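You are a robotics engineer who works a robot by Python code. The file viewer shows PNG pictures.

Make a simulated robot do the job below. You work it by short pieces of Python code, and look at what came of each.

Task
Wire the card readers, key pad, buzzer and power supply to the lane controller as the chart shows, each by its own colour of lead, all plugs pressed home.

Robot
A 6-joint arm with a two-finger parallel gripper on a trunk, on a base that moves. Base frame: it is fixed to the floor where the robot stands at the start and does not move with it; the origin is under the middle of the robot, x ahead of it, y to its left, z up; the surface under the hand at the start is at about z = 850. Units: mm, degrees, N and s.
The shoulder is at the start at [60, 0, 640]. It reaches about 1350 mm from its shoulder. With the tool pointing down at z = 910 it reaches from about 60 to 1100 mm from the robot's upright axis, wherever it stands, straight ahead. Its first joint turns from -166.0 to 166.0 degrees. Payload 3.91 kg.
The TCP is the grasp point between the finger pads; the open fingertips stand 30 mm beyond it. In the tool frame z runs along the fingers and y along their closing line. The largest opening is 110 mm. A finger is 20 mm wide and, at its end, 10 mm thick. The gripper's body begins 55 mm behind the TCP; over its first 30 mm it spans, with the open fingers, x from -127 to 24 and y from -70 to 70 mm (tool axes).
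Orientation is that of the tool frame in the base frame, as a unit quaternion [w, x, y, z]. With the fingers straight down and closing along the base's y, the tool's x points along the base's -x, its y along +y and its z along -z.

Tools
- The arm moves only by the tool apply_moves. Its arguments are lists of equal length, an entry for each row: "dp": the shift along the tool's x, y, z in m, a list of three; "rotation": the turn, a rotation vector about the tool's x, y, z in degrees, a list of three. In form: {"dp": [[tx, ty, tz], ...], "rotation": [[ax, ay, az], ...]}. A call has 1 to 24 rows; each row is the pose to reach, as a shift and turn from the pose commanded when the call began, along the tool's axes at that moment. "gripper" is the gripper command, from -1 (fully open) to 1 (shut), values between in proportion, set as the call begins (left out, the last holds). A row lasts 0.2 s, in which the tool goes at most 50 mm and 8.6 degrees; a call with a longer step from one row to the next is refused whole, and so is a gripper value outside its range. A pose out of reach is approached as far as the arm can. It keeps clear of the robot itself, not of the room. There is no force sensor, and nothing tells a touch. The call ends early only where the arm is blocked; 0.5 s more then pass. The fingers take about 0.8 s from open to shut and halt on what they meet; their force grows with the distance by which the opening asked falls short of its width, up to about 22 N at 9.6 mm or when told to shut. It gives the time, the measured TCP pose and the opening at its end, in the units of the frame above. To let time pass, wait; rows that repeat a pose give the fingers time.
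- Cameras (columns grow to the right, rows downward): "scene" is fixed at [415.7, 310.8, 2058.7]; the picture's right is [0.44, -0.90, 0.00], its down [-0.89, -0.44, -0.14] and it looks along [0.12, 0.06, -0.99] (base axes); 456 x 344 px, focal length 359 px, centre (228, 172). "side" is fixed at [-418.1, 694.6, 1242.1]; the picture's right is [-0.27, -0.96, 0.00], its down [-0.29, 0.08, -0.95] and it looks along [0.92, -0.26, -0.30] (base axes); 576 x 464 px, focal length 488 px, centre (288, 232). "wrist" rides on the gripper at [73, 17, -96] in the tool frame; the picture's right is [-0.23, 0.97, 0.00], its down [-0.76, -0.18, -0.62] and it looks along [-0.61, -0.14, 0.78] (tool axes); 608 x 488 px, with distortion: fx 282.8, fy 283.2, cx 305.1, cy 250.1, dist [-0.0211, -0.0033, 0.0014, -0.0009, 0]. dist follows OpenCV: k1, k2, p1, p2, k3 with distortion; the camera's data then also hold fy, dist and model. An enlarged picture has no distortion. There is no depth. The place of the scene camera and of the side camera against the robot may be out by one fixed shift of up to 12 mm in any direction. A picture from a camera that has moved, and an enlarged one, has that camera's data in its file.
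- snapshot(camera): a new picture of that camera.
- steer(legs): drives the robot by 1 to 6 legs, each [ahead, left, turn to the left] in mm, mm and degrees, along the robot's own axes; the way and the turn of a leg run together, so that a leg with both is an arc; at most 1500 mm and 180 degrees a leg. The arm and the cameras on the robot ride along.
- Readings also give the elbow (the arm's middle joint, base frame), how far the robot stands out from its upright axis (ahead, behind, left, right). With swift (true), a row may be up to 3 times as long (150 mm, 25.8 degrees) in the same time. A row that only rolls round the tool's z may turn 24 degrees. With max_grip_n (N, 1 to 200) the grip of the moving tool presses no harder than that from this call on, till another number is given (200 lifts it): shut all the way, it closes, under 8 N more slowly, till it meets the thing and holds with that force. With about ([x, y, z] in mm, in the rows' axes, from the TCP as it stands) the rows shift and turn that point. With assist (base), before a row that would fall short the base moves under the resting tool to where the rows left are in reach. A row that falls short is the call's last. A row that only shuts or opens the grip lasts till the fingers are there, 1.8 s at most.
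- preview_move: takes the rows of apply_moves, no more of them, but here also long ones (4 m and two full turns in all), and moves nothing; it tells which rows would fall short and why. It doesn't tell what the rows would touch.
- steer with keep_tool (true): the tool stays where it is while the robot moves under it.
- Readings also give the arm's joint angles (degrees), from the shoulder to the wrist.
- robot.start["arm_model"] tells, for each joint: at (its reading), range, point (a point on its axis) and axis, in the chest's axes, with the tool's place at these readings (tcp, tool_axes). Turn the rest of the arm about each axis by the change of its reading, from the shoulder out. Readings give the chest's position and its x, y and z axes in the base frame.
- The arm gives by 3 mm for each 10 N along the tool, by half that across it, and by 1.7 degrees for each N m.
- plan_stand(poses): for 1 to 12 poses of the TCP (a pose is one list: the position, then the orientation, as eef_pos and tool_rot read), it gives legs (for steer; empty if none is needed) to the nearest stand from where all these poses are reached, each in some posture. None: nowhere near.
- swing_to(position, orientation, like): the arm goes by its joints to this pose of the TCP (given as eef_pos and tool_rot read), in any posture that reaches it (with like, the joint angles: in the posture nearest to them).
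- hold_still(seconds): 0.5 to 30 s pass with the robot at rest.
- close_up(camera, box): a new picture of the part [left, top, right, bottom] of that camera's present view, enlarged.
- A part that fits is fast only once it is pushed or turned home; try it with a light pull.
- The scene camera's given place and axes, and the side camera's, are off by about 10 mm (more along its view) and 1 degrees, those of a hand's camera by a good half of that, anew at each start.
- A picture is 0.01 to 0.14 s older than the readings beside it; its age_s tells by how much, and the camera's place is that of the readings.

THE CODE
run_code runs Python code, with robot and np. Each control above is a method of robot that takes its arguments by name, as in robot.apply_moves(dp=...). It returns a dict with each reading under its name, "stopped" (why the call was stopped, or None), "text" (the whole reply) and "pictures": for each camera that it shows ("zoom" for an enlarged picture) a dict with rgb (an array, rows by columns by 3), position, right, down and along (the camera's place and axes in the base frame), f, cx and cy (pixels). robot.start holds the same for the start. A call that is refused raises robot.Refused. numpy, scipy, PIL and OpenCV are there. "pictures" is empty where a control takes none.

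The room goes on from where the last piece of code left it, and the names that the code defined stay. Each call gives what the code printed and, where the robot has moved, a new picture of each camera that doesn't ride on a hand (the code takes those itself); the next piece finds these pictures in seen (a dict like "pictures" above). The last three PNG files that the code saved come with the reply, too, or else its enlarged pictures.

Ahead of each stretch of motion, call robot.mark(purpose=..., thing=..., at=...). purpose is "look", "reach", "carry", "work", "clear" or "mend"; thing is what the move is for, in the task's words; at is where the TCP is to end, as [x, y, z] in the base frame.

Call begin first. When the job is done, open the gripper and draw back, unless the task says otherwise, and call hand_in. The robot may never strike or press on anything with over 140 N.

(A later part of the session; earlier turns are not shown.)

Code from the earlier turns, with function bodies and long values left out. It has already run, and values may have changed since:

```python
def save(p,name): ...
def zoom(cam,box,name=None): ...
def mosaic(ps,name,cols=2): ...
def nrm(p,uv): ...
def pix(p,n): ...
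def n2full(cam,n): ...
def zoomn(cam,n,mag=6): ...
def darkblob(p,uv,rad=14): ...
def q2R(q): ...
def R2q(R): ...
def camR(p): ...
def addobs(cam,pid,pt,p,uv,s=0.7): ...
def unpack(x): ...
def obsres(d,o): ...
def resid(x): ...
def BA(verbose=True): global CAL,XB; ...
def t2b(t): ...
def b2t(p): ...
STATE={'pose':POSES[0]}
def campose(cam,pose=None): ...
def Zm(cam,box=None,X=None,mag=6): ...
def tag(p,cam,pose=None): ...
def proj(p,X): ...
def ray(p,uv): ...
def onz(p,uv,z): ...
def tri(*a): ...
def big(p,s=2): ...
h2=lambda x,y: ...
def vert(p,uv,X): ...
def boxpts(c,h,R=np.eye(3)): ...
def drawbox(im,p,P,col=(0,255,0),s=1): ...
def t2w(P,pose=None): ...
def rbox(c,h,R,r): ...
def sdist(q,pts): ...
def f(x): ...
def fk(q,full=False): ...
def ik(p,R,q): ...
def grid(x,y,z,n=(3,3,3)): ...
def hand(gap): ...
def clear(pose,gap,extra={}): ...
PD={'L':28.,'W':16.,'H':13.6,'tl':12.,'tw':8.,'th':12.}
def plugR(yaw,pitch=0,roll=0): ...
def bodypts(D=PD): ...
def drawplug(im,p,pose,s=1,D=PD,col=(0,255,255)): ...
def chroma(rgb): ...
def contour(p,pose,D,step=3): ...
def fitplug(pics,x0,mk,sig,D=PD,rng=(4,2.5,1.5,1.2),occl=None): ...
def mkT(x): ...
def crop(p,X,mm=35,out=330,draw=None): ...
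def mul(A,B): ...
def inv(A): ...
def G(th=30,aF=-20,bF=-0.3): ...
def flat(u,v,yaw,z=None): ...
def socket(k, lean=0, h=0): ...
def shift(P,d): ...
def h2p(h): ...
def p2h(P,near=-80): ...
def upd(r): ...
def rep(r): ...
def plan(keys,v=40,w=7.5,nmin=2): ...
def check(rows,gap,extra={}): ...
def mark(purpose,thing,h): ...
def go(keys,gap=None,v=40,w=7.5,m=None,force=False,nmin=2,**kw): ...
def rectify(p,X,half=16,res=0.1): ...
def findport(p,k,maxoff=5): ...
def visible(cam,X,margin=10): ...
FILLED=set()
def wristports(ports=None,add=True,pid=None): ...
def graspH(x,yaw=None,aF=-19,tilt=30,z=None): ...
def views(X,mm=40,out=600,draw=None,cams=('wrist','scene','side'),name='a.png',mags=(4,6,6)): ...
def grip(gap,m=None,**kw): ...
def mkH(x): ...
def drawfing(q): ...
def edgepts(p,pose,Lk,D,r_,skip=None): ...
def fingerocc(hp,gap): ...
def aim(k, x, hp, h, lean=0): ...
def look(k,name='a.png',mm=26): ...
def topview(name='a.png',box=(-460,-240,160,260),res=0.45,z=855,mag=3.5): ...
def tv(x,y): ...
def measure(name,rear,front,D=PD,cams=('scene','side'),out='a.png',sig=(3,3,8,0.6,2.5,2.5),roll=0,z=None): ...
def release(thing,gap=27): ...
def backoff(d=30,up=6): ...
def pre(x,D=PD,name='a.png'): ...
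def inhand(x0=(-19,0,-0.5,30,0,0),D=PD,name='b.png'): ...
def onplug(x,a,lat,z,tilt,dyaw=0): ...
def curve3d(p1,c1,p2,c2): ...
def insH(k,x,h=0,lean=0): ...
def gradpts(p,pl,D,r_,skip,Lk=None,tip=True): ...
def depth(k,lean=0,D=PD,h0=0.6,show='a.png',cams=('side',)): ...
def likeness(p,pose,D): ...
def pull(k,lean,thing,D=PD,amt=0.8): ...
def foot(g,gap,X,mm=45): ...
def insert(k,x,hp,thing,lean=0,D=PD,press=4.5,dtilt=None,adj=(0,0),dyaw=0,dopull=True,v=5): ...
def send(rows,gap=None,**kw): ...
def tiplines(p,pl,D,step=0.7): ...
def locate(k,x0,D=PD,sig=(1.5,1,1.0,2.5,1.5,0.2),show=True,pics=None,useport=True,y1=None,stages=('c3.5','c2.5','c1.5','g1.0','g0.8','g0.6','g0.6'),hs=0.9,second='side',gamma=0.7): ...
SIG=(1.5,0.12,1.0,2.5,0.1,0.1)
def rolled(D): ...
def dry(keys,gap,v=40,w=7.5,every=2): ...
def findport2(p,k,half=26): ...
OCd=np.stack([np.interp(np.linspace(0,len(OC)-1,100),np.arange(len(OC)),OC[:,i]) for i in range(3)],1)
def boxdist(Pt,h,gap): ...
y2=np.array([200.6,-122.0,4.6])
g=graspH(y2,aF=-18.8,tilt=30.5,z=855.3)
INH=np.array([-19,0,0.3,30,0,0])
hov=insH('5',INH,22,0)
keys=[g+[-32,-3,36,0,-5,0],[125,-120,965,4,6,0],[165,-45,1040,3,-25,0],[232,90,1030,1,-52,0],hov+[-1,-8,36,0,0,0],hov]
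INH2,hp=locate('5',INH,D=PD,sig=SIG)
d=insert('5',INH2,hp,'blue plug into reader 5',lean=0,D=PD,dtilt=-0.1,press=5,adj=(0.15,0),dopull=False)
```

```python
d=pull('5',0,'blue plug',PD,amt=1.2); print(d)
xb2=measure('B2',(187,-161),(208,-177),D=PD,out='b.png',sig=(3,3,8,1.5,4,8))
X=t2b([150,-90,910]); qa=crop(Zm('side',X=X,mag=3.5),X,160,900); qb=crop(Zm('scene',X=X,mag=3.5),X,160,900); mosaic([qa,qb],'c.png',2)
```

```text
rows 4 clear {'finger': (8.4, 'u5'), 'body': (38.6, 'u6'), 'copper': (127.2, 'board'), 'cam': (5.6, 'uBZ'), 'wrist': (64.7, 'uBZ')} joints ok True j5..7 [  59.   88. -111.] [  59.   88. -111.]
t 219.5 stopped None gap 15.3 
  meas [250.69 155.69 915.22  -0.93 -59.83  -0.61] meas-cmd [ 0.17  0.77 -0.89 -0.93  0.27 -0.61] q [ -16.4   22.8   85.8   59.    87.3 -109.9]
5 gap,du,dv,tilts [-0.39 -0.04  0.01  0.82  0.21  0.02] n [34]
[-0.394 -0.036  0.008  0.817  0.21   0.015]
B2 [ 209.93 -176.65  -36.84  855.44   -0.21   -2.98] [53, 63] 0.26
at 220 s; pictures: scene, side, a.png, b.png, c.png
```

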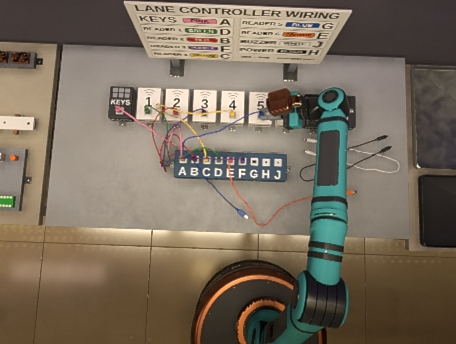

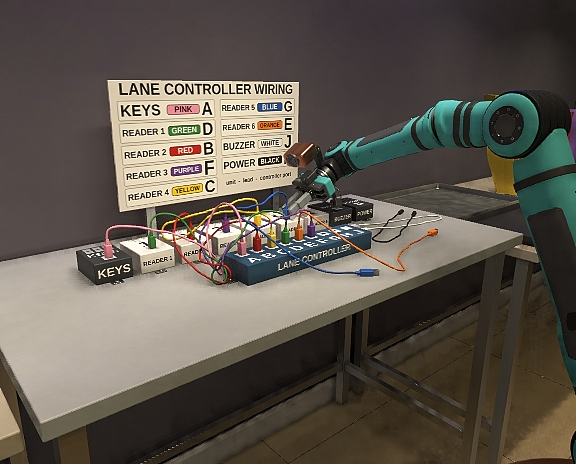

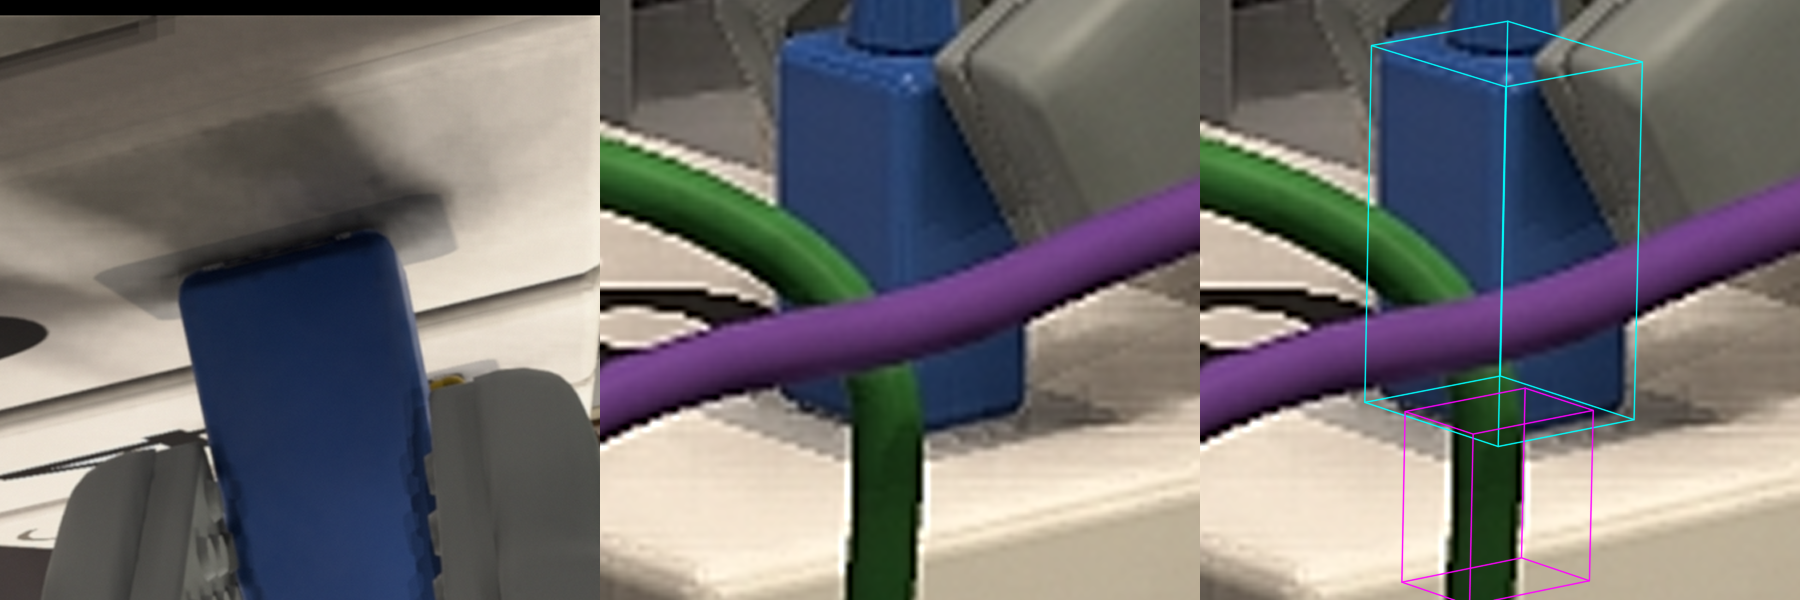

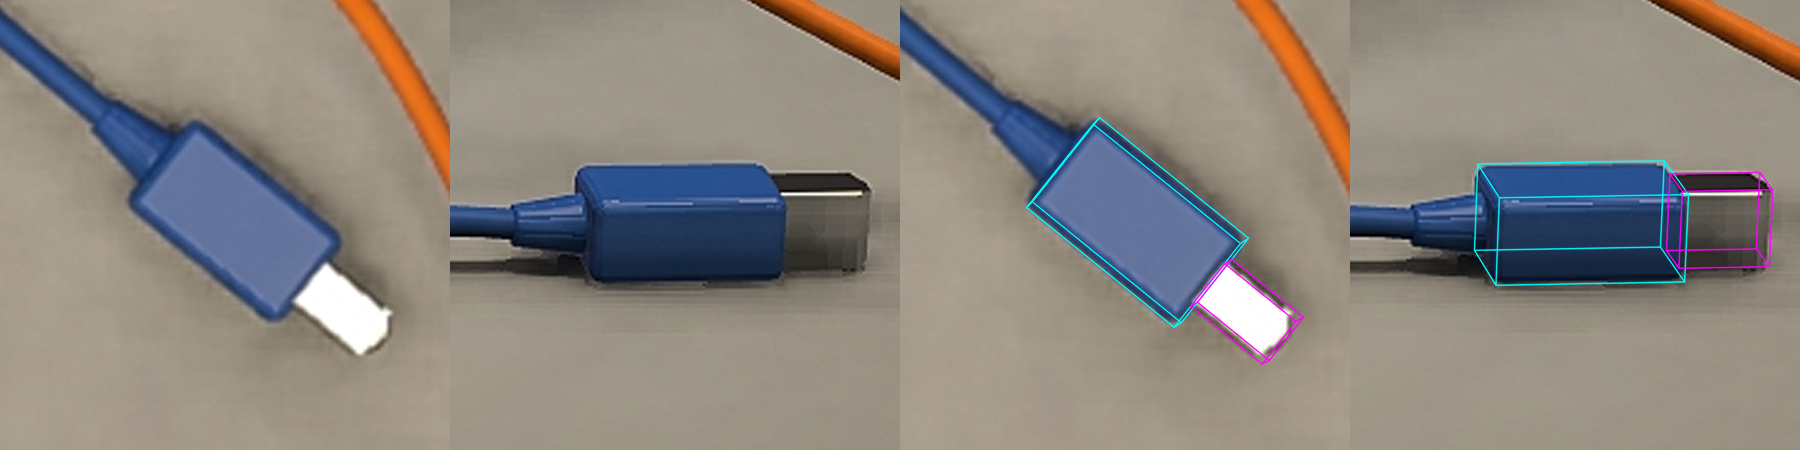

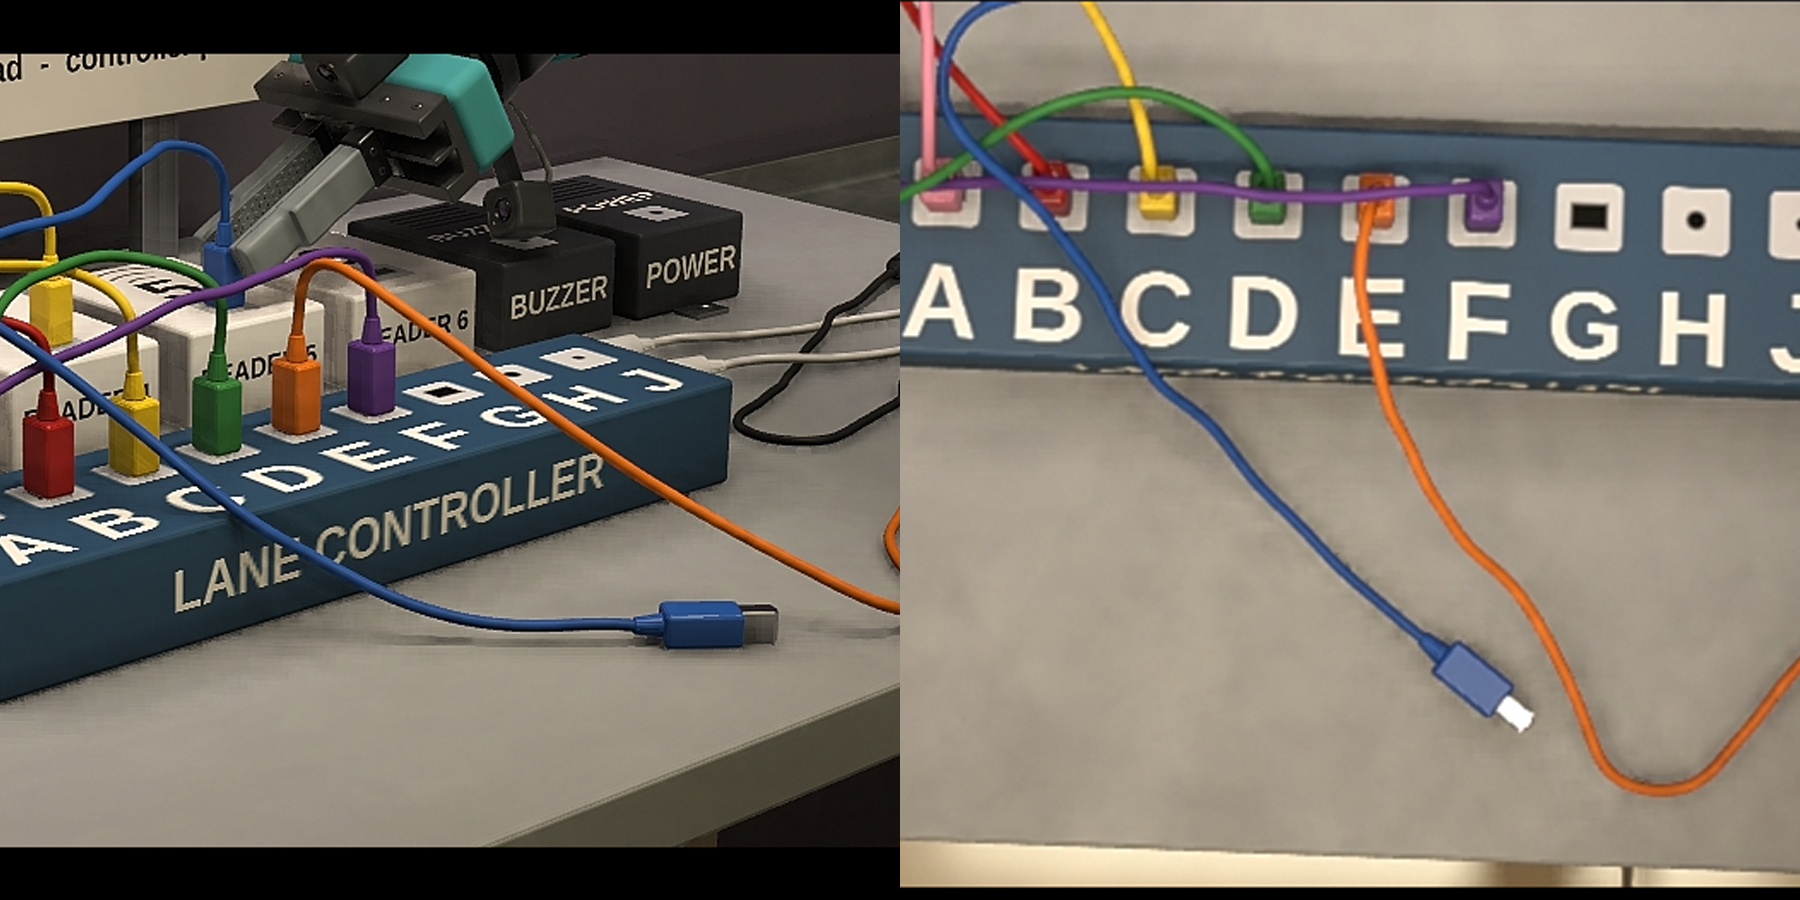

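```python
FILLED.add('5')
for tilt in (22,26,30):
    for dy in (0,6,10,14,18):
        g=onplug(xb2,-18,0,855.4,tilt,dy); c=clear(h2p(g),30); print(tilt,dy,c['copper'],c['body'],boxdist(OCd,g,30))
for th in (22,26): print(th,clear(h2p(insH('G',[-17,0,0,th-1.5,0,0],-5,0)),15))
```

```text
22 0 (2.7, 'ctrl') (39.3, 'ctrl') {'f+': 43.7, 'f-': 5.0, 'body': -5.8}
22 6 (14.0, 'ctrl') (39.9, 'ctrl') {'f+': 42.2, 'f-': 6.0, 'body': -8.3}
22 10 (22.0, 'ctrl') (40.7, 'ctrl') {'f+': 41.1, 'f-': 6.7, 'body': -9.1}
22 14 (29.2, 'table') (41.7, 'ctrl') {'f+': 40.0, 'f-': 7.6, 'body': -9.7}
22 18 (29.2, 'table') (43.1, 'ctrl') {'f+': 38.9, 'f-': 8.7, 'body': -6.5}
26 0 (1.6, 'ctrl') (34.4, 'ctrl') {'f+': 44.0, 'f-': 5.5, 'body': -10.7}
26 6 (13.0, 'ctrl') (35.3, 'ctrl') {'f+': 42.4, 'f-': 6.6, 'body': -12.3}
26 10 (19.1, 'table') (36.3, 'ctrl') {'f+': 41.3, 'f-': 7.6, 'body': -12.4}
26 14 (19.1, 'table') (37.6, 'ctrl') {'f+': 40.2, 'f-': 8.8, 'body': -9.8}
26 18 (19.1, 'table') (39.2, 'ctrl') {'f+': 39.1, 'f-': 10.1, 'body': -6.8}
30 0 (0.9, 'ctrl') (29.4, 'ctrl') {'f+': 44.1, 'f-': 5.5, 'body': -15.1}
30 6 (6.7, 'ctrl') (30.6, 'ctrl') {'f+': 42.5, 'f-': 7.2, 'body': -16.1}
30 10 (9.1, 'table') (31.8, 'ctrl') {'f+': 41.4, 'f-': 8.6, 'body': -13.2}
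30 14 (9.1, 'table') (33.4, 'ctrl') {'f+': 40.2, 'f-': 10.1, 'body': -9.8}
30 18 (9.1, 'table') (35.3, 'ctrl') {'f+': 39.1, 'f-': 11.8, 'body': -7.0}
22 {'finger': (2.7, 'ctrl'), 'body': (19.3, 'ctrl'), 'copper': (121.9, 'ctrl'), 'cam': (17.4, 'table'), 'wrist': (71.9, 'table')}
26 {'finger': (2.9, 'ctrl'), 'body': (25.4, 'ctrl'), 'copper': (124.3, 'ctrl'), 'cam': (29.3, 'table'), 'wrist': (81.1, 'ctrl')}
at 220 s; pictures: none, as the robot has not moved
```

```python
g=onplug(xb2,-17,0,855.2,26,13)
keys=[backoff(30,12),[262,70,1020,-4,-44,0],[175,-140,990,-18,2,0],g+[-16,-3,62,0,-4,0],g+[-8,1,25,0,0,0]]
for P in plan(keys,[25,42,42,36,25],8.2): h=p2h(P); print(np.round(h),boxdist(OCd,h,32),min(clear(P,32).items(),key=lambda t:t[1][0]))
release('blue plug',27)
r=go(keys,gap=32,v=[25,42,42,36,25],w=8.2,m=('reach','blue plug'))
y=pre(xb2,PD,'a.png')
```

```text
[261. 155. 923.   0. -60.   0.] {'f+': 190.3, 'f-': 228.7, 'body': 205.1} ('cam', (17.7, 'uBZ'))
[276. 155. 941.   0. -60.   0.] {'f+': 197.0, 'f-': 234.3, 'body': 220.3} ('cam', (35.2, 'uBZ'))
[274. 139. 973.  -1. -57.   0.] {'f+': 183.4, 'f-': 220.1, 'body': 216.8} ('finger', (70.5, 'u5'))
[270. 113. 999.  -2. -52.   0.] {'f+': 165.5, 'f-': 200.0, 'body': 210.0} ('finger', (97.3, 'u5'))
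[ 264.   81. 1018.   -3.  -46.    0.] {'f+': 146.9, 'f-': 177.8, 'body': 203.1} ('finger', (118.4, 'u5'))
[ 254.   45. 1019.   -5.  -39.   -0.] {'f+': 121.1, 'f-': 147.1, 'body': 187.2} ('finger', (119.2, 'ctrl'))
[ 240.    9. 1018.   -7.  -33.    0.] {'f+': 97.7, 'f-': 116.2, 'body': 173.1} ('finger', (118.1, 'ctrl'))
[ 224.  -25. 1014.   -9.  -26.    0.] {'f+': 82.8, 'f-': 89.2, 'body': 159.9} ('finger', (116.0, 'ctrl'))
[ 207.  -59. 1010.  -11.  -19.   -0.] {'f+': 72.6, 'f-': 71.4, 'body': 147.3} ('finger', (112.9, 'ctrl'))
[ 191.  -93. 1005.  -14.  -12.   -0.] {'f+': 70.4, 'f-': 61.2, 'body': 134.9} ('finger', (108.9, 'ctrl'))
[ 179. -121.  998.  -16.   -5.    0.] {'f+': 76.7, 'f-': 57.1, 'body': 123.2} ('finger', (109.7, 'ctrl'))
[ 175. -141.  989.  -18.    3.    0.] {'f+': 81.2, 'f-': 56.2, 'body': 113.7} ('finger', (108.8, 'ctrl'))
[ 176. -155.  971.  -21.   10.   -0.] {'f+': 77.3, 'f-': 46.4, 'body': 93.8} ('finger', (100.6, 'ctrl'))
[ 178. -165.  943.  -23.   17.    0.] {'f+': 69.1, 'f-': 31.0, 'body': 63.8} ('finger', (90.1, 'ctrl'))
[ 181. -169.  913.  -24.   23.    0.] {'f+': 62.1, 'f-': 18.8, 'body': 32.6} ('copper', (53.5, 'ctrl'))
[ 186. -168.  890.  -24.   25.    0.] {'f+': 49.8, 'f-': 10.6, 'body': 10.1} ('copper', (34.9, 'ctrl'))
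[ 188. -165.  880.  -24.   26.    0.] {'f+': 44.6, 'f-': 8.0, 'body': 1.7} ('finger', (26.8, 'table'))
t 220.2 stopped None gap 27.2 
  meas [249.22 154.07 914.77  -0.93 -59.49  -0.87] meas-cmd [-1.3  -0.85 -1.34 -0.93  0.61 -0.87] q [ -16.4   22.7   85.8   58.8   87.3 -109.7]
rows 17 clear {'finger': (20.4, 'u5'), 'body': (50.7, 'u6'), 'copper': (28.3, 'ctrl'), 'cam': (17.7, 'uBZ'), 'wrist': (76.7, 'uBZ')} joints ok True j5..7 [ -17.   80. -110.] [ 59.  92. -38.]
t 224.1 stopped None gap 32.0 
  meas [ 186.38 -165.14  881.67  -23.68   26.14   -0.38] meas-cmd [-1.95  0.32  1.47  0.16  0.14 -0.38] q [-49.7  -0.1 109.5 -16.7  91.  -38.3]
plug [ 210.5  -176.    -36.93  857.59   -0.23    0.39] [62] aF -24.07 lateral -4.89 dyaw 13.1
at 224 s; pictures: scene, side, a.png
```

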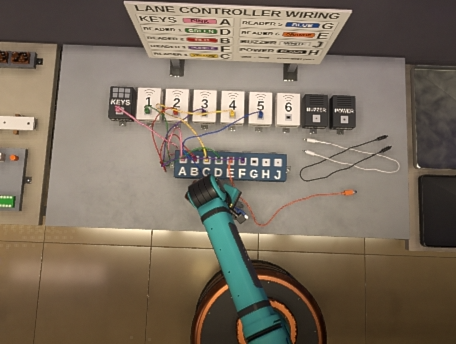

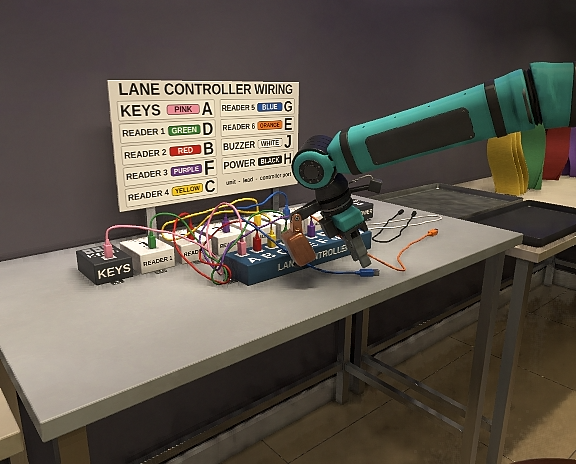

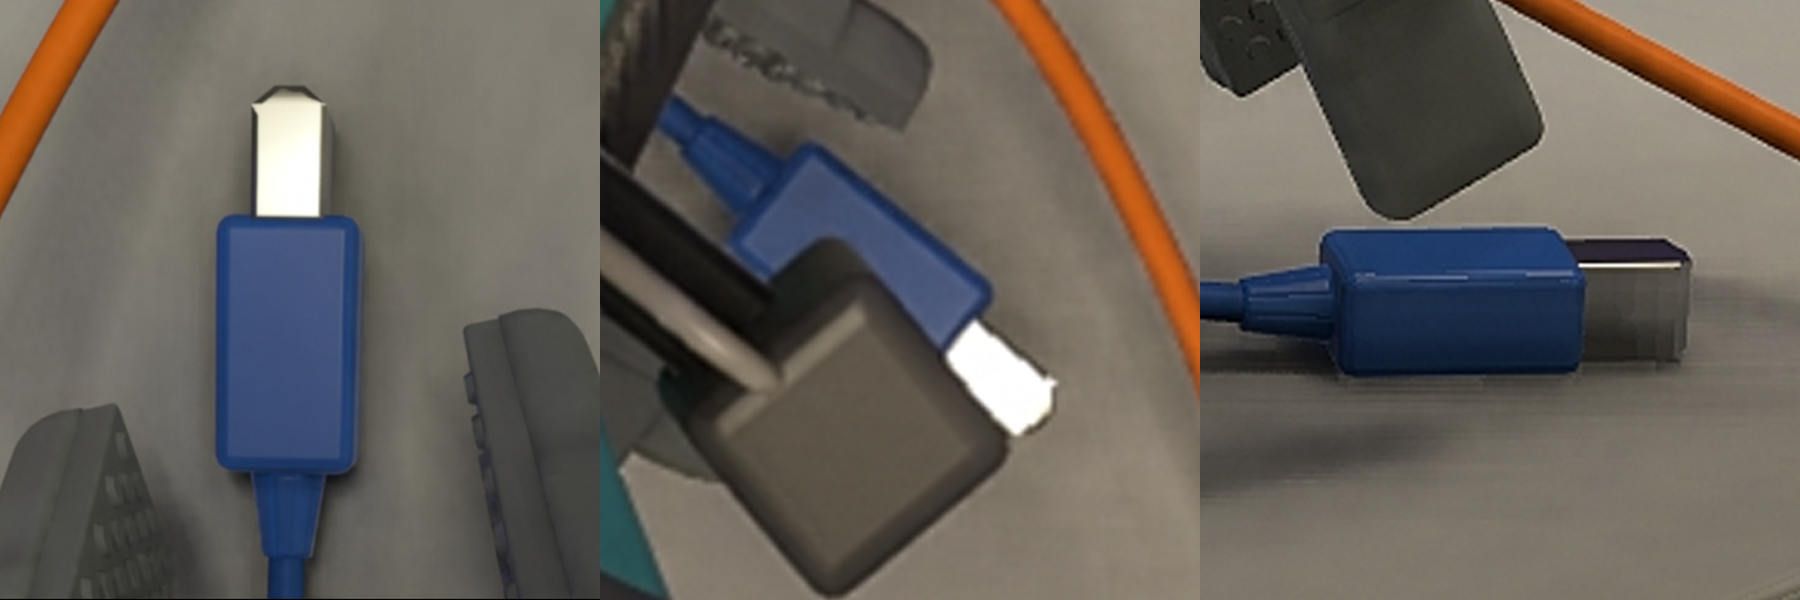

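```python
g=onplug([210.4,-176.1,-36.9],-17,0,855.0,26,13)
r=go([g],v=14,m=('reach','blue plug'),force=True)
assert abs(p2h(STATE['meas'])[2]-g[2])<4
r=grip(0)
INH=inhand((-17,0,-0.5,26,0,0),PD,'b.png')
```

```text
rows 3 clear {'finger': (1.6, 'table'), 'body': (37.0, 'ctrl'), 'copper': (18.7, 'table'), 'cam': (156.8, 'table'), 'wrist': (114.0, 'ctrl')} joints ok True j5..7 [-17.  88. -38.] [-17.  90. -38.]
t 225.0 stopped None gap 32.0 
  meas [ 195.29 -166.81  856.97  -23.72   26.15   -0.2 ] meas-cmd [-1.52 -0.92  1.97  0.18  0.15 -0.2 ] q [-49.    0.2 111.9 -17.   88.1 -38.1]
t 225.8 stopped None gap 15.2 
  meas [ 194.91 -166.79  856.99  -23.61   26.24   -0.31] meas-cmd [-1.9  -0.89  1.99  0.29  0.24 -0.31] q [-49.1   0.2 111.9 -17.   88.2 -38.1]
inhand [-19.5    0.38  -0.58  25.86  -1.38  -0.29] [48] 0.59
at 226 s; pictures: scene, side, b.png
```

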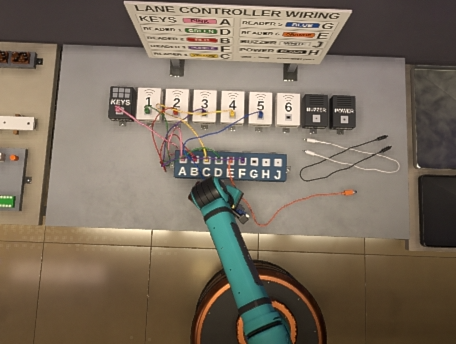

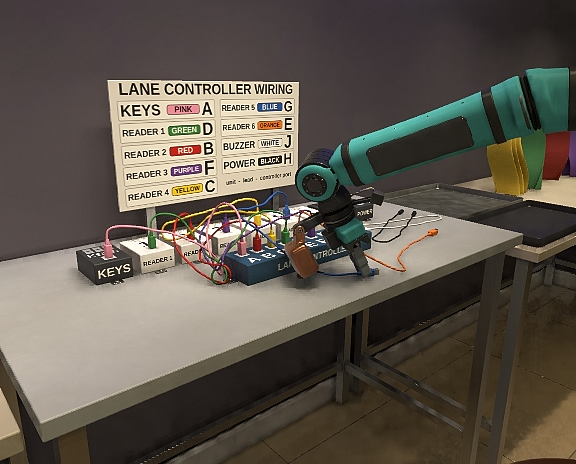

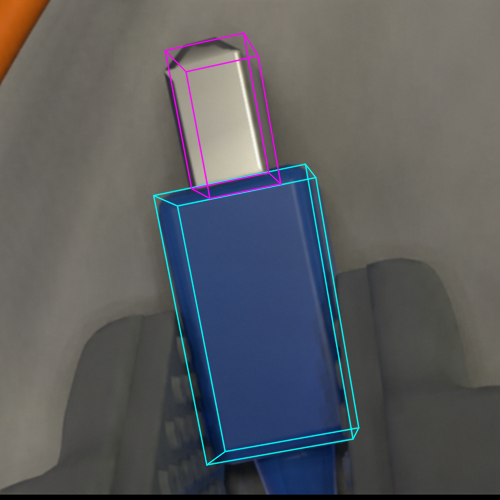

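```python
INH=np.array([-19.5,0,0.5,25.3,0,0]); hov=insH('G',INH,22,0); print(hov)
keys=[g+[-14,-3,38,0,-4,0],[170,-150,965,-18,2,0],[200,-70,1018,-8,-38,0],hov+[0,-10,46,0,2,0],hov]
for P in plan(keys,[25,36,36,28,14],7.5): 
    h=p2h(P); tip=b2t(t2w([13,0,0],mul(P,mkH(INH)))); print(np.round(h),np.round(tip),round(np.linalg.norm(OCd-tip,axis=1).min()),min(boxdist(OCd,h,15).values()))
r=go(keys,v=[25,36,36,28,14],w=7.5,m=('carry','blue plug'))
topview('b.png',(-200,-240,800,260),0.6)
INH2,hp=locate('G',INH,D=PD,sig=SIG)
```

```text
[234.507  -0.105 935.537   0.    -64.7     0.   ]
[ 192. -168.  867.  -24.   25.    0.] [ 221. -181.  866.] 17 -3.7
[ 184. -169.  889.  -24.   23.    0.] [ 214. -182.  887.] 26 12.0
[ 177. -166.  919.  -23.   17.   -0.] [ 206. -178.  914.] 43 27.6
[ 172. -159.  944.  -21.   10.    0.] [ 202. -170.  935.] 52 36.3
[ 170. -151.  962.  -18.    3.    0.] [ 198. -161.  950.] 56 44.3
[ 171. -142.  976.  -17.   -4.   -0.] [ 198. -150.  960.] 57 50.9
[ 174. -130.  989.  -15.  -11.    0.] [ 200. -137.  970.] 58 56.6
[ 180. -116. 1001.  -13.  -18.    0.] [ 202. -121.  978.] 60 62.7
[ 186. -101. 1010.  -12.  -24.    0.] [ 206. -105.  985.] 63 68.9
[ 193.  -85. 1016.  -10.  -31.   -0.] [210. -88. 989.] 65 73.9
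[ 200.  -70. 1018.   -8.  -38.   -0.] [214. -71. 989.] 67 77.3
[ 209.  -54. 1014.   -6.  -45.   -0.] [219. -55. 984.] 69 78.6
[ 218.  -38. 1007.   -4.  -52.   -0.] [225. -39. 975.] 74 80.3
[229. -22. 995.  -1. -58.   0.] [232. -22. 963.] 81 82.8
[235.  -9. 979.   0. -63.   0.] [235.  -9. 947.] 88 82.4
[235.  -5. 967.   0. -64.   0.] [235.  -5. 935.] 91 79.6
[235.  -2. 955.   0. -64.   0.] [234.  -2. 922.] 97 78.6
[235.  -0. 941.   0. -65.   0.] [234.  -0. 909.] 103 79.5
[235.  -0. 936.   0. -65.   0.] [234.  -0. 903.] 106 80.4
rows 19 clear {'finger': (13.5, 'table'), 'body': (48.1, 'ctrl'), 'copper': (29.5, 'ctrl'), 'cam': (49.6, 'ctrl'), 'wrist': (106.3, 'ctrl')} joints ok True j5..7 [ -16.   78. -116.] [ 63.  90. -38.]
t 230.1 stopped None gap 15.1 
  meas [232.82  -0.41 937.46  -1.13 -64.44  -1.05] meas-cmd [-1.68 -0.31  1.92 -1.13  0.26 -1.05] q [ -15.2    8.4  105.2   62.9   87.7 -114.9]
port in wrist [ 4.41  0.64 12.7   8.8 ]
n [55, 51] inhand [-19.66  -0.     0.49  25.56  -0.1   -0.  ] true-cmd [-1.03 -1.01  0.9  -0.05 -0.02 -0.07] dil [ 0.15  0.31 -0.04 -0.1  -0.02  0.21 -0.07  0.  ]
tip-socket [-1.18 -1.09  9.74] axis lean uv deg [-0.29 -0.13] b dir 0.01
at 230 s; pictures: scene, side, b.png, a.png
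```

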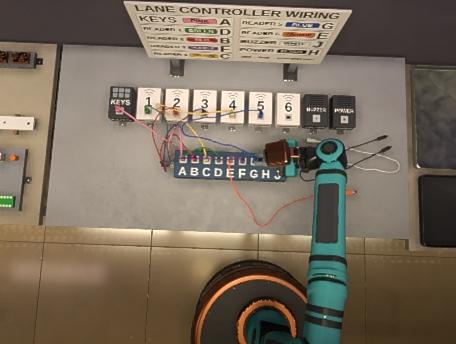

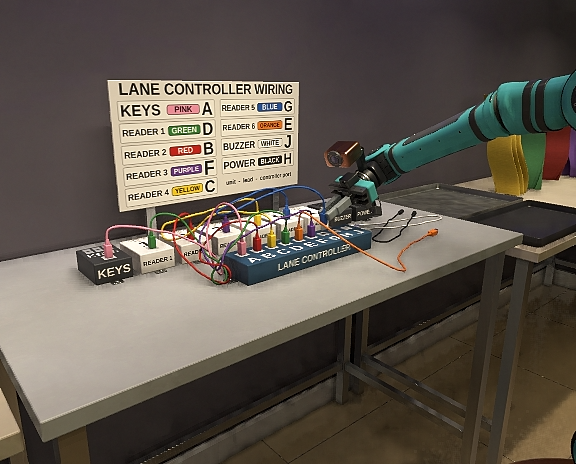

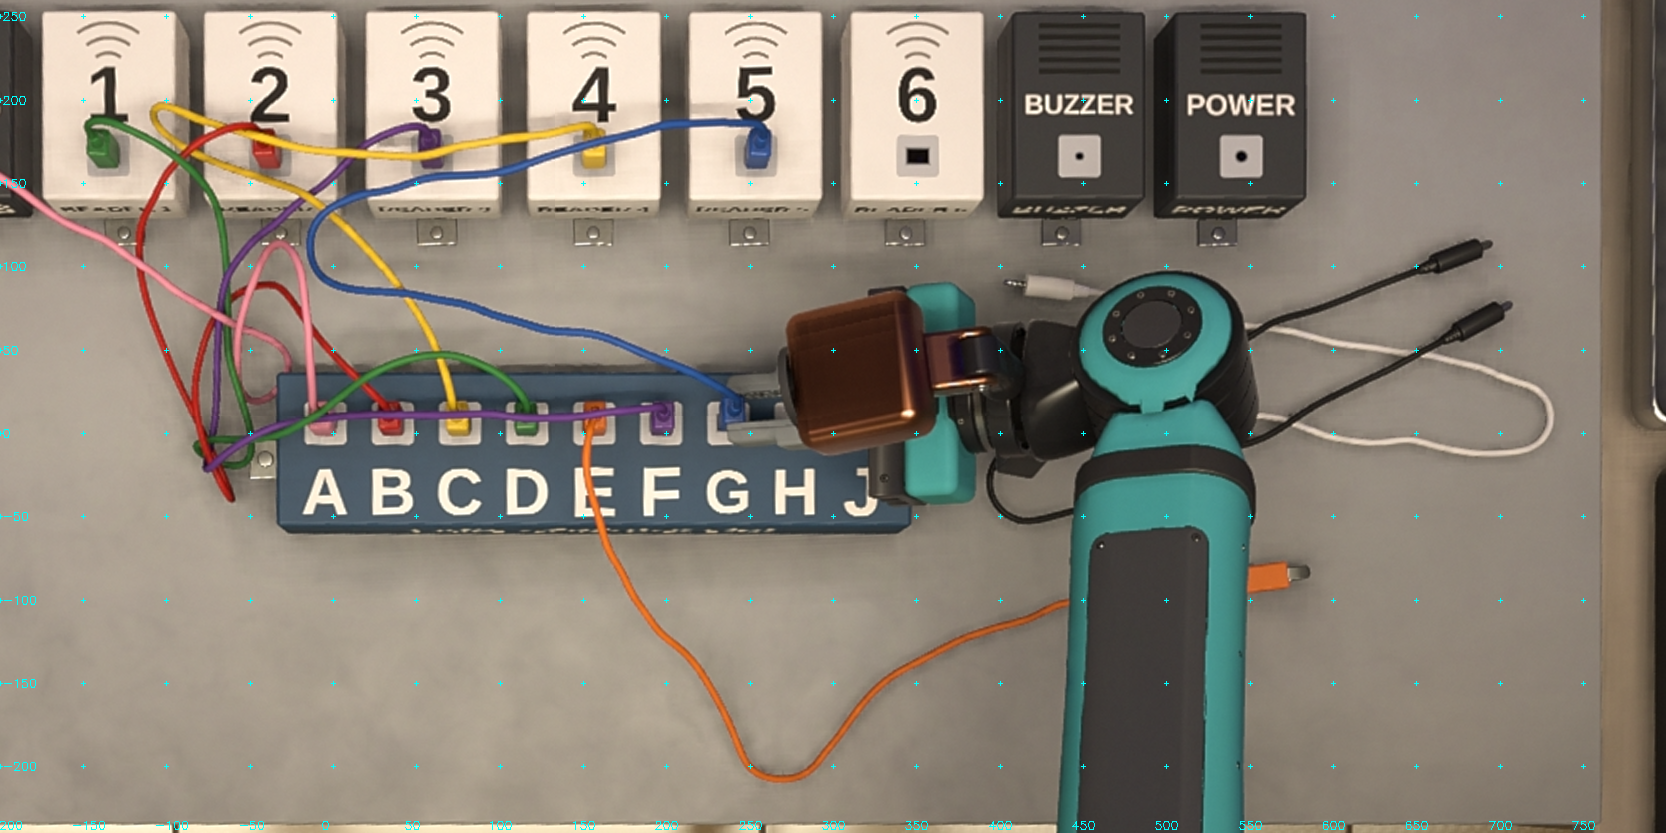

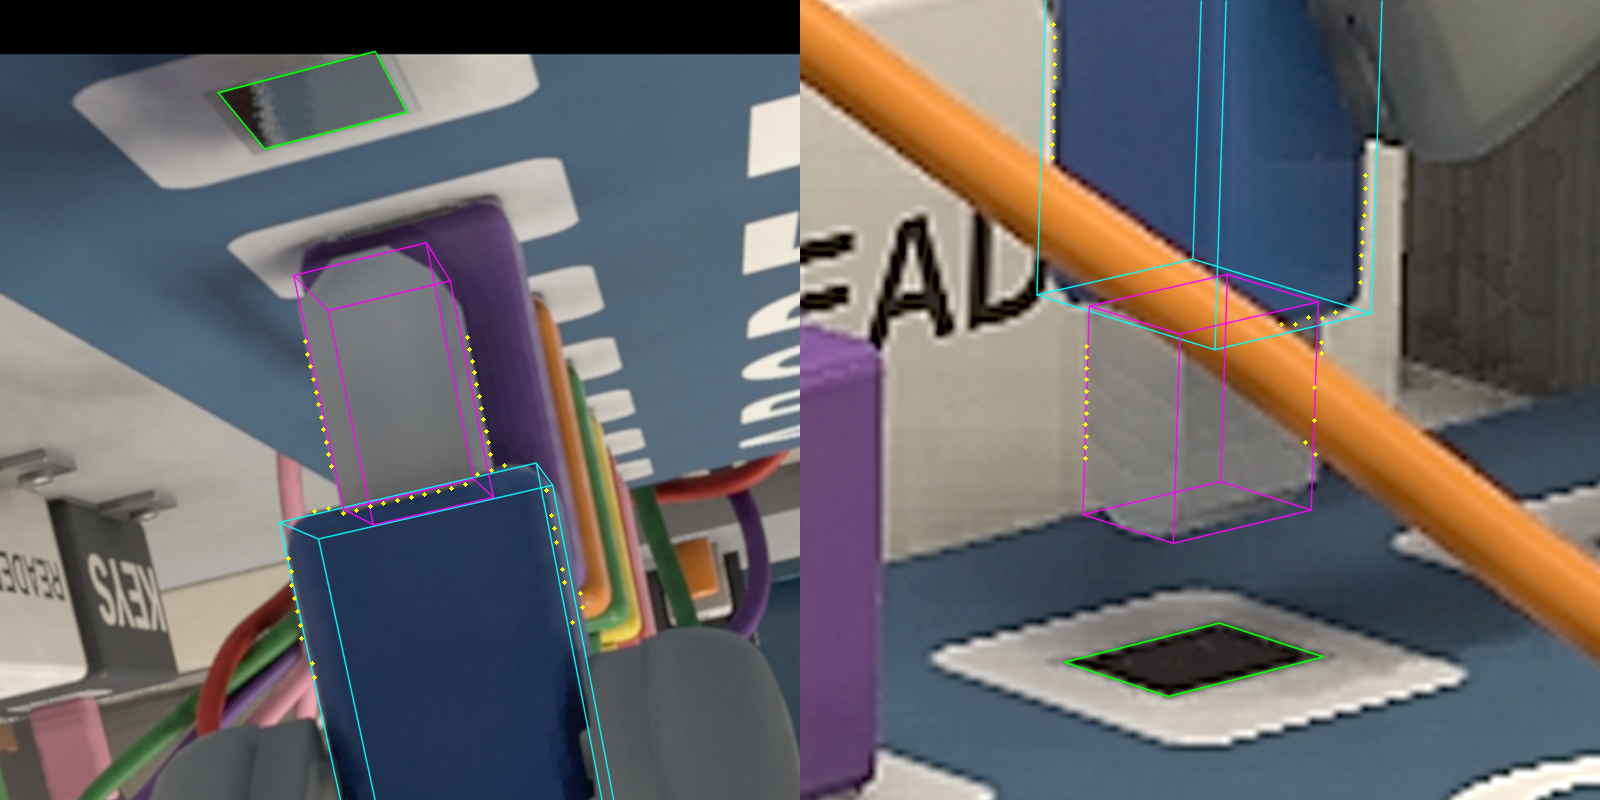

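```python
d=insert('G',INH2,hp,'blue plug into port G',lean=0,D=PD,dtilt=0.3,press=5.5,dopull=False); print(d)
```

```text
dtilt 0.3 k0 [235.52   0.98 912.8    0.   -64.4    0.  ]
rows 8 clear {'finger': (4.3, 'ctrl'), 'body': (28.4, 'ctrl'), 'copper': (126.1, 'ctrl'), 'cam': (33.9, 'table'), 'wrist': (84.7, 'ctrl')} joints ok True j5..7 [  63.   87. -119.] [  63.   88. -116.]
t 231.9 stopped None gap 15.1 
  meas [235.13  -0.47 914.89  -0.45 -65.15  -0.27] meas-cmd [-0.38 -1.45  7.59 -0.45 -0.75 -0.27] q [ -14.9    9.5  106.8   63.7   87.  -117.7]
G gap,du,dv,tilts [-0.44  0.04 -0.01  1.79 -0.07 -0.01] n [47]
[-0.438  0.042 -0.009  1.789 -0.068 -0.01 ]
at 232 s; pictures: scene, side, b.png
```

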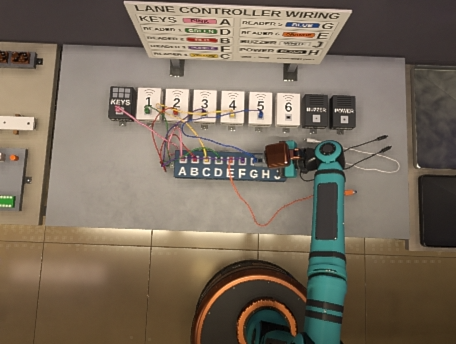

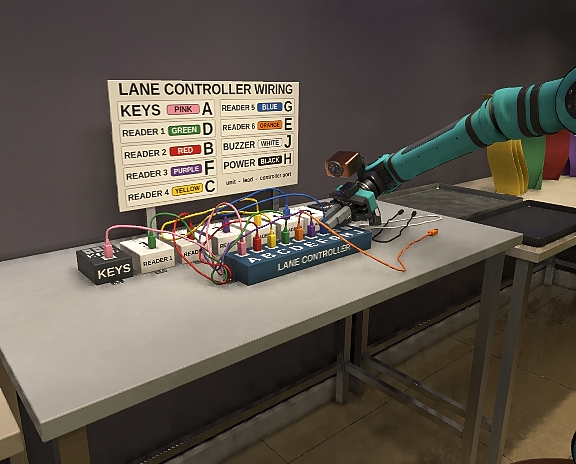

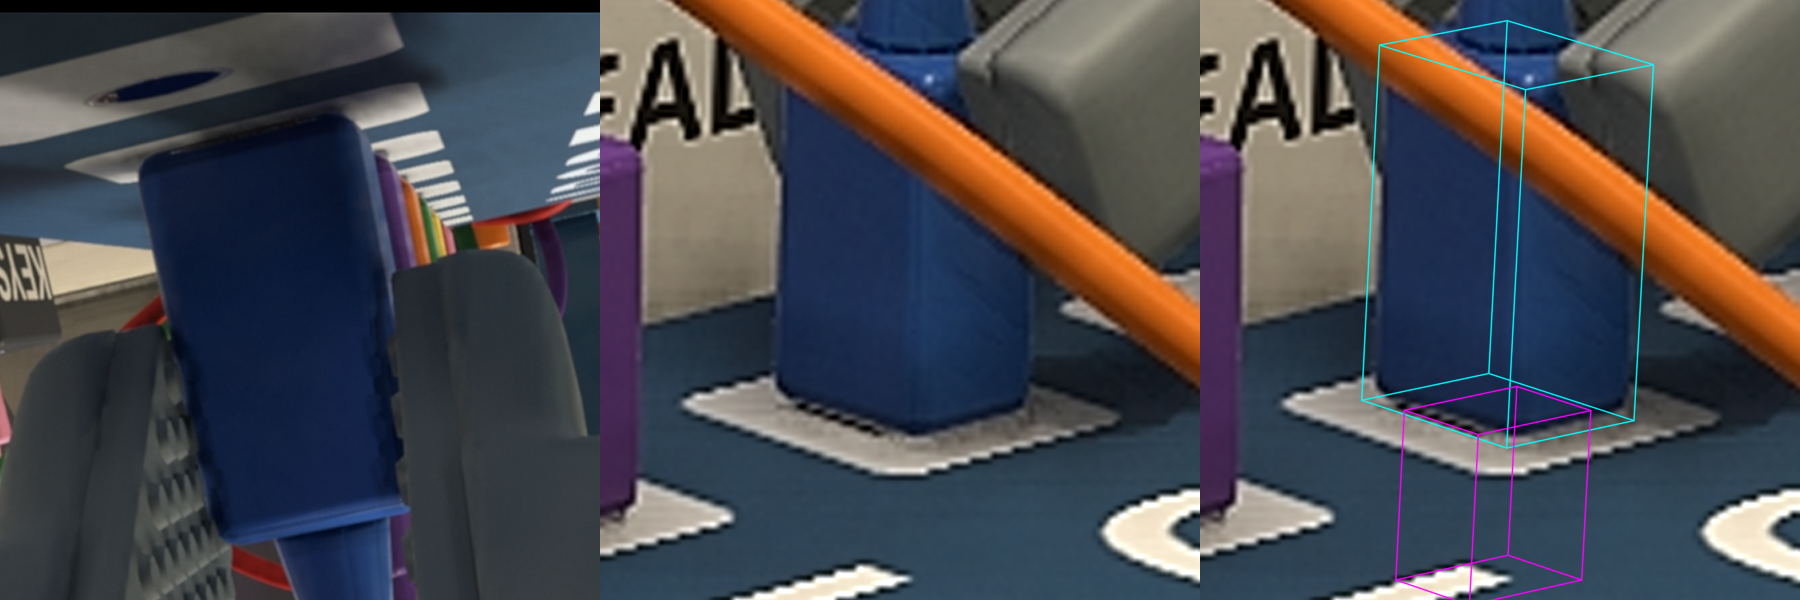

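```python
d=pull('G',0,'blue plug',PD,amt=1.2); print(d)
STATE['col']='orange'
xo=measure('O2',(545,-87),(572,-85),D=PD,out='b.png',cams=('side','scene'),sig=(3,3,8,1,4,8))
```

```text
rows 4 clear {'finger': (5.5, 'ctrl'), 'body': (29.6, 'ctrl'), 'copper': (127.3, 'ctrl'), 'cam': (35.1, 'table'), 'wrist': (85.6, 'ctrl')} joints ok True j5..7 [  63.   87. -118.] [  63.   87. -118.]
t 232.9 stopped None gap 15.1 
  meas [233.72   0.26 914.5   -0.95 -64.53  -1.12] meas-cmd [-1.8  -0.73  0.5  -0.95 -0.13 -1.12] q [ -15.1    9.4  106.6   63.    86.8 -117.1]
G gap,du,dv,tilts [-0.32  0.03 -0.01  0.39 -0.14 -0.02] n [54]
[-0.319  0.03  -0.007  0.393 -0.144 -0.016]
O2 [571.11 -85.11   6.83 855.47  -0.57  -3.85] [61, 67] 0.31
at 233 s; pictures: scene, side, a.png, b.png
```

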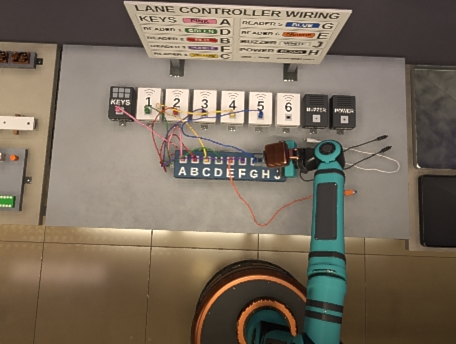

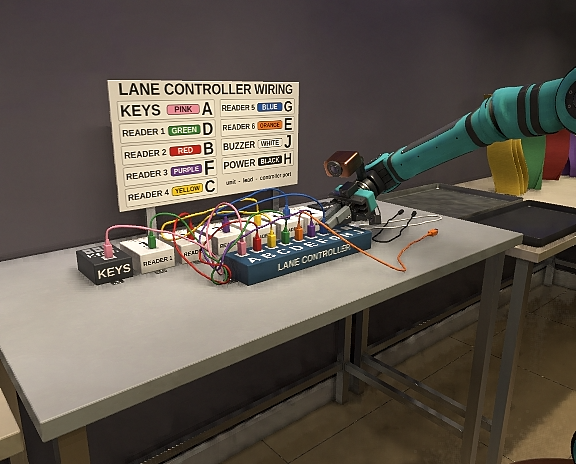

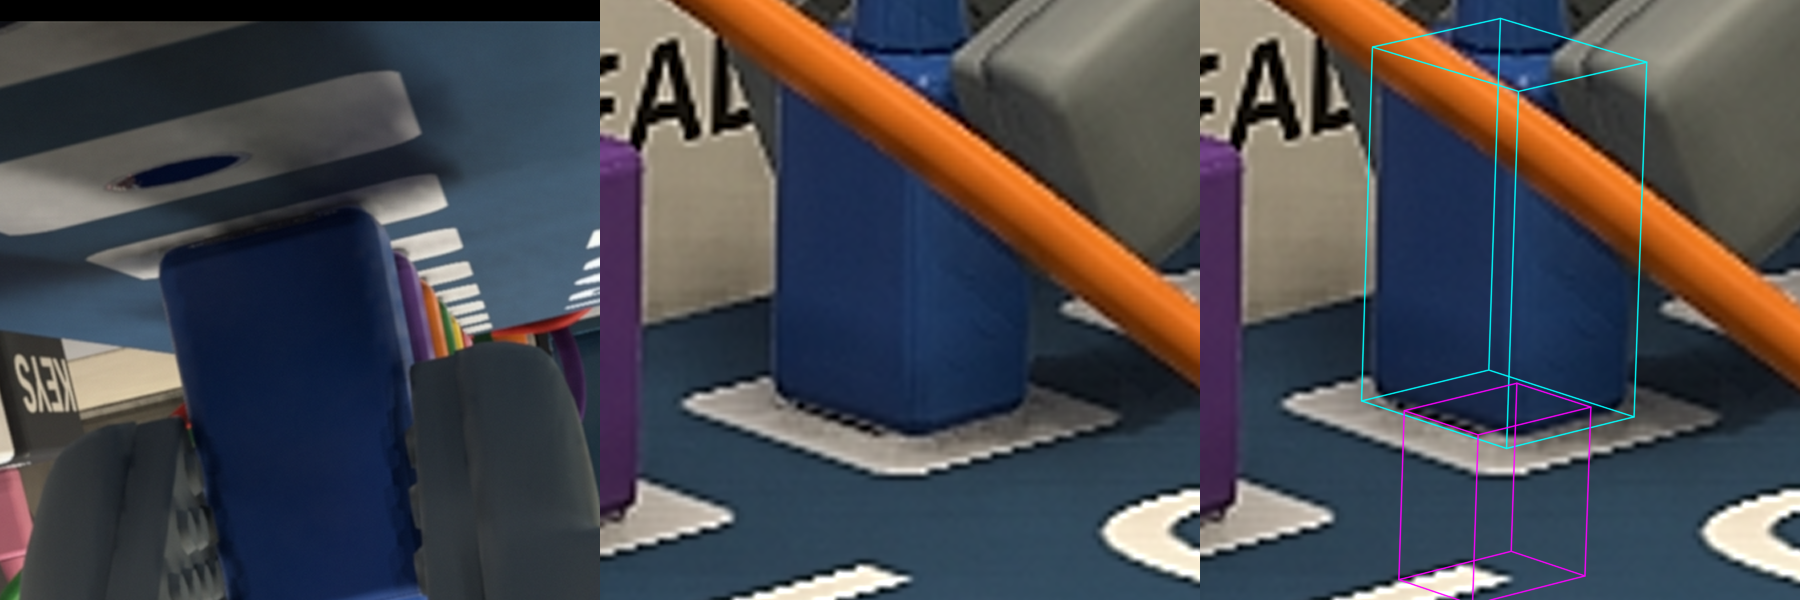

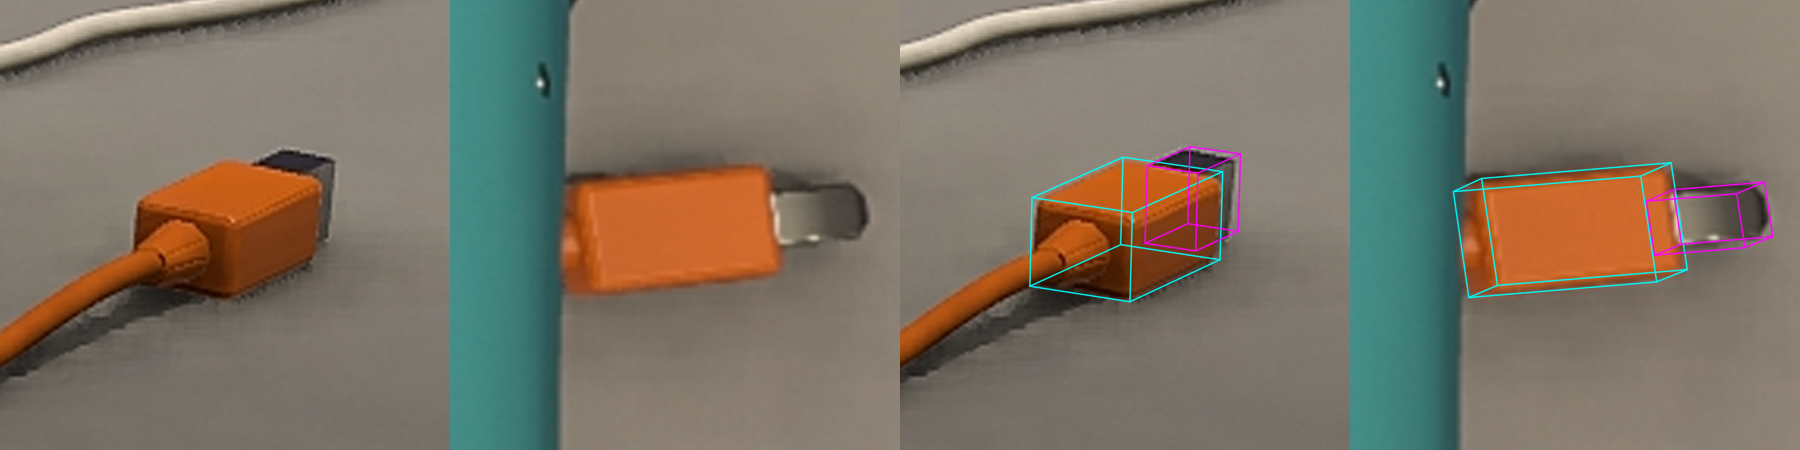

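```python
FILLED.add('G')
qs=[]
for c in [(425,88),(675,107),(688,68)]:
    X=t2b([c[0],c[1],855]); qs.append(crop(Zm('scene',X=X),X,32,600))
for c in [(425,88),(675,107),(688,68)]:
    X=t2b([c[0],c[1],855]); qs.append(crop(Zm('side',X=X),X,32,600))
mosaic(qs,'a.png',3)
topview('b.png',(380,20,480,120),0.125,mag=6)
topview('c.png',(640,40,740,140),0.125,mag=6)
```

```text
at 233 s; pictures: a.png, b.png, c.png
```

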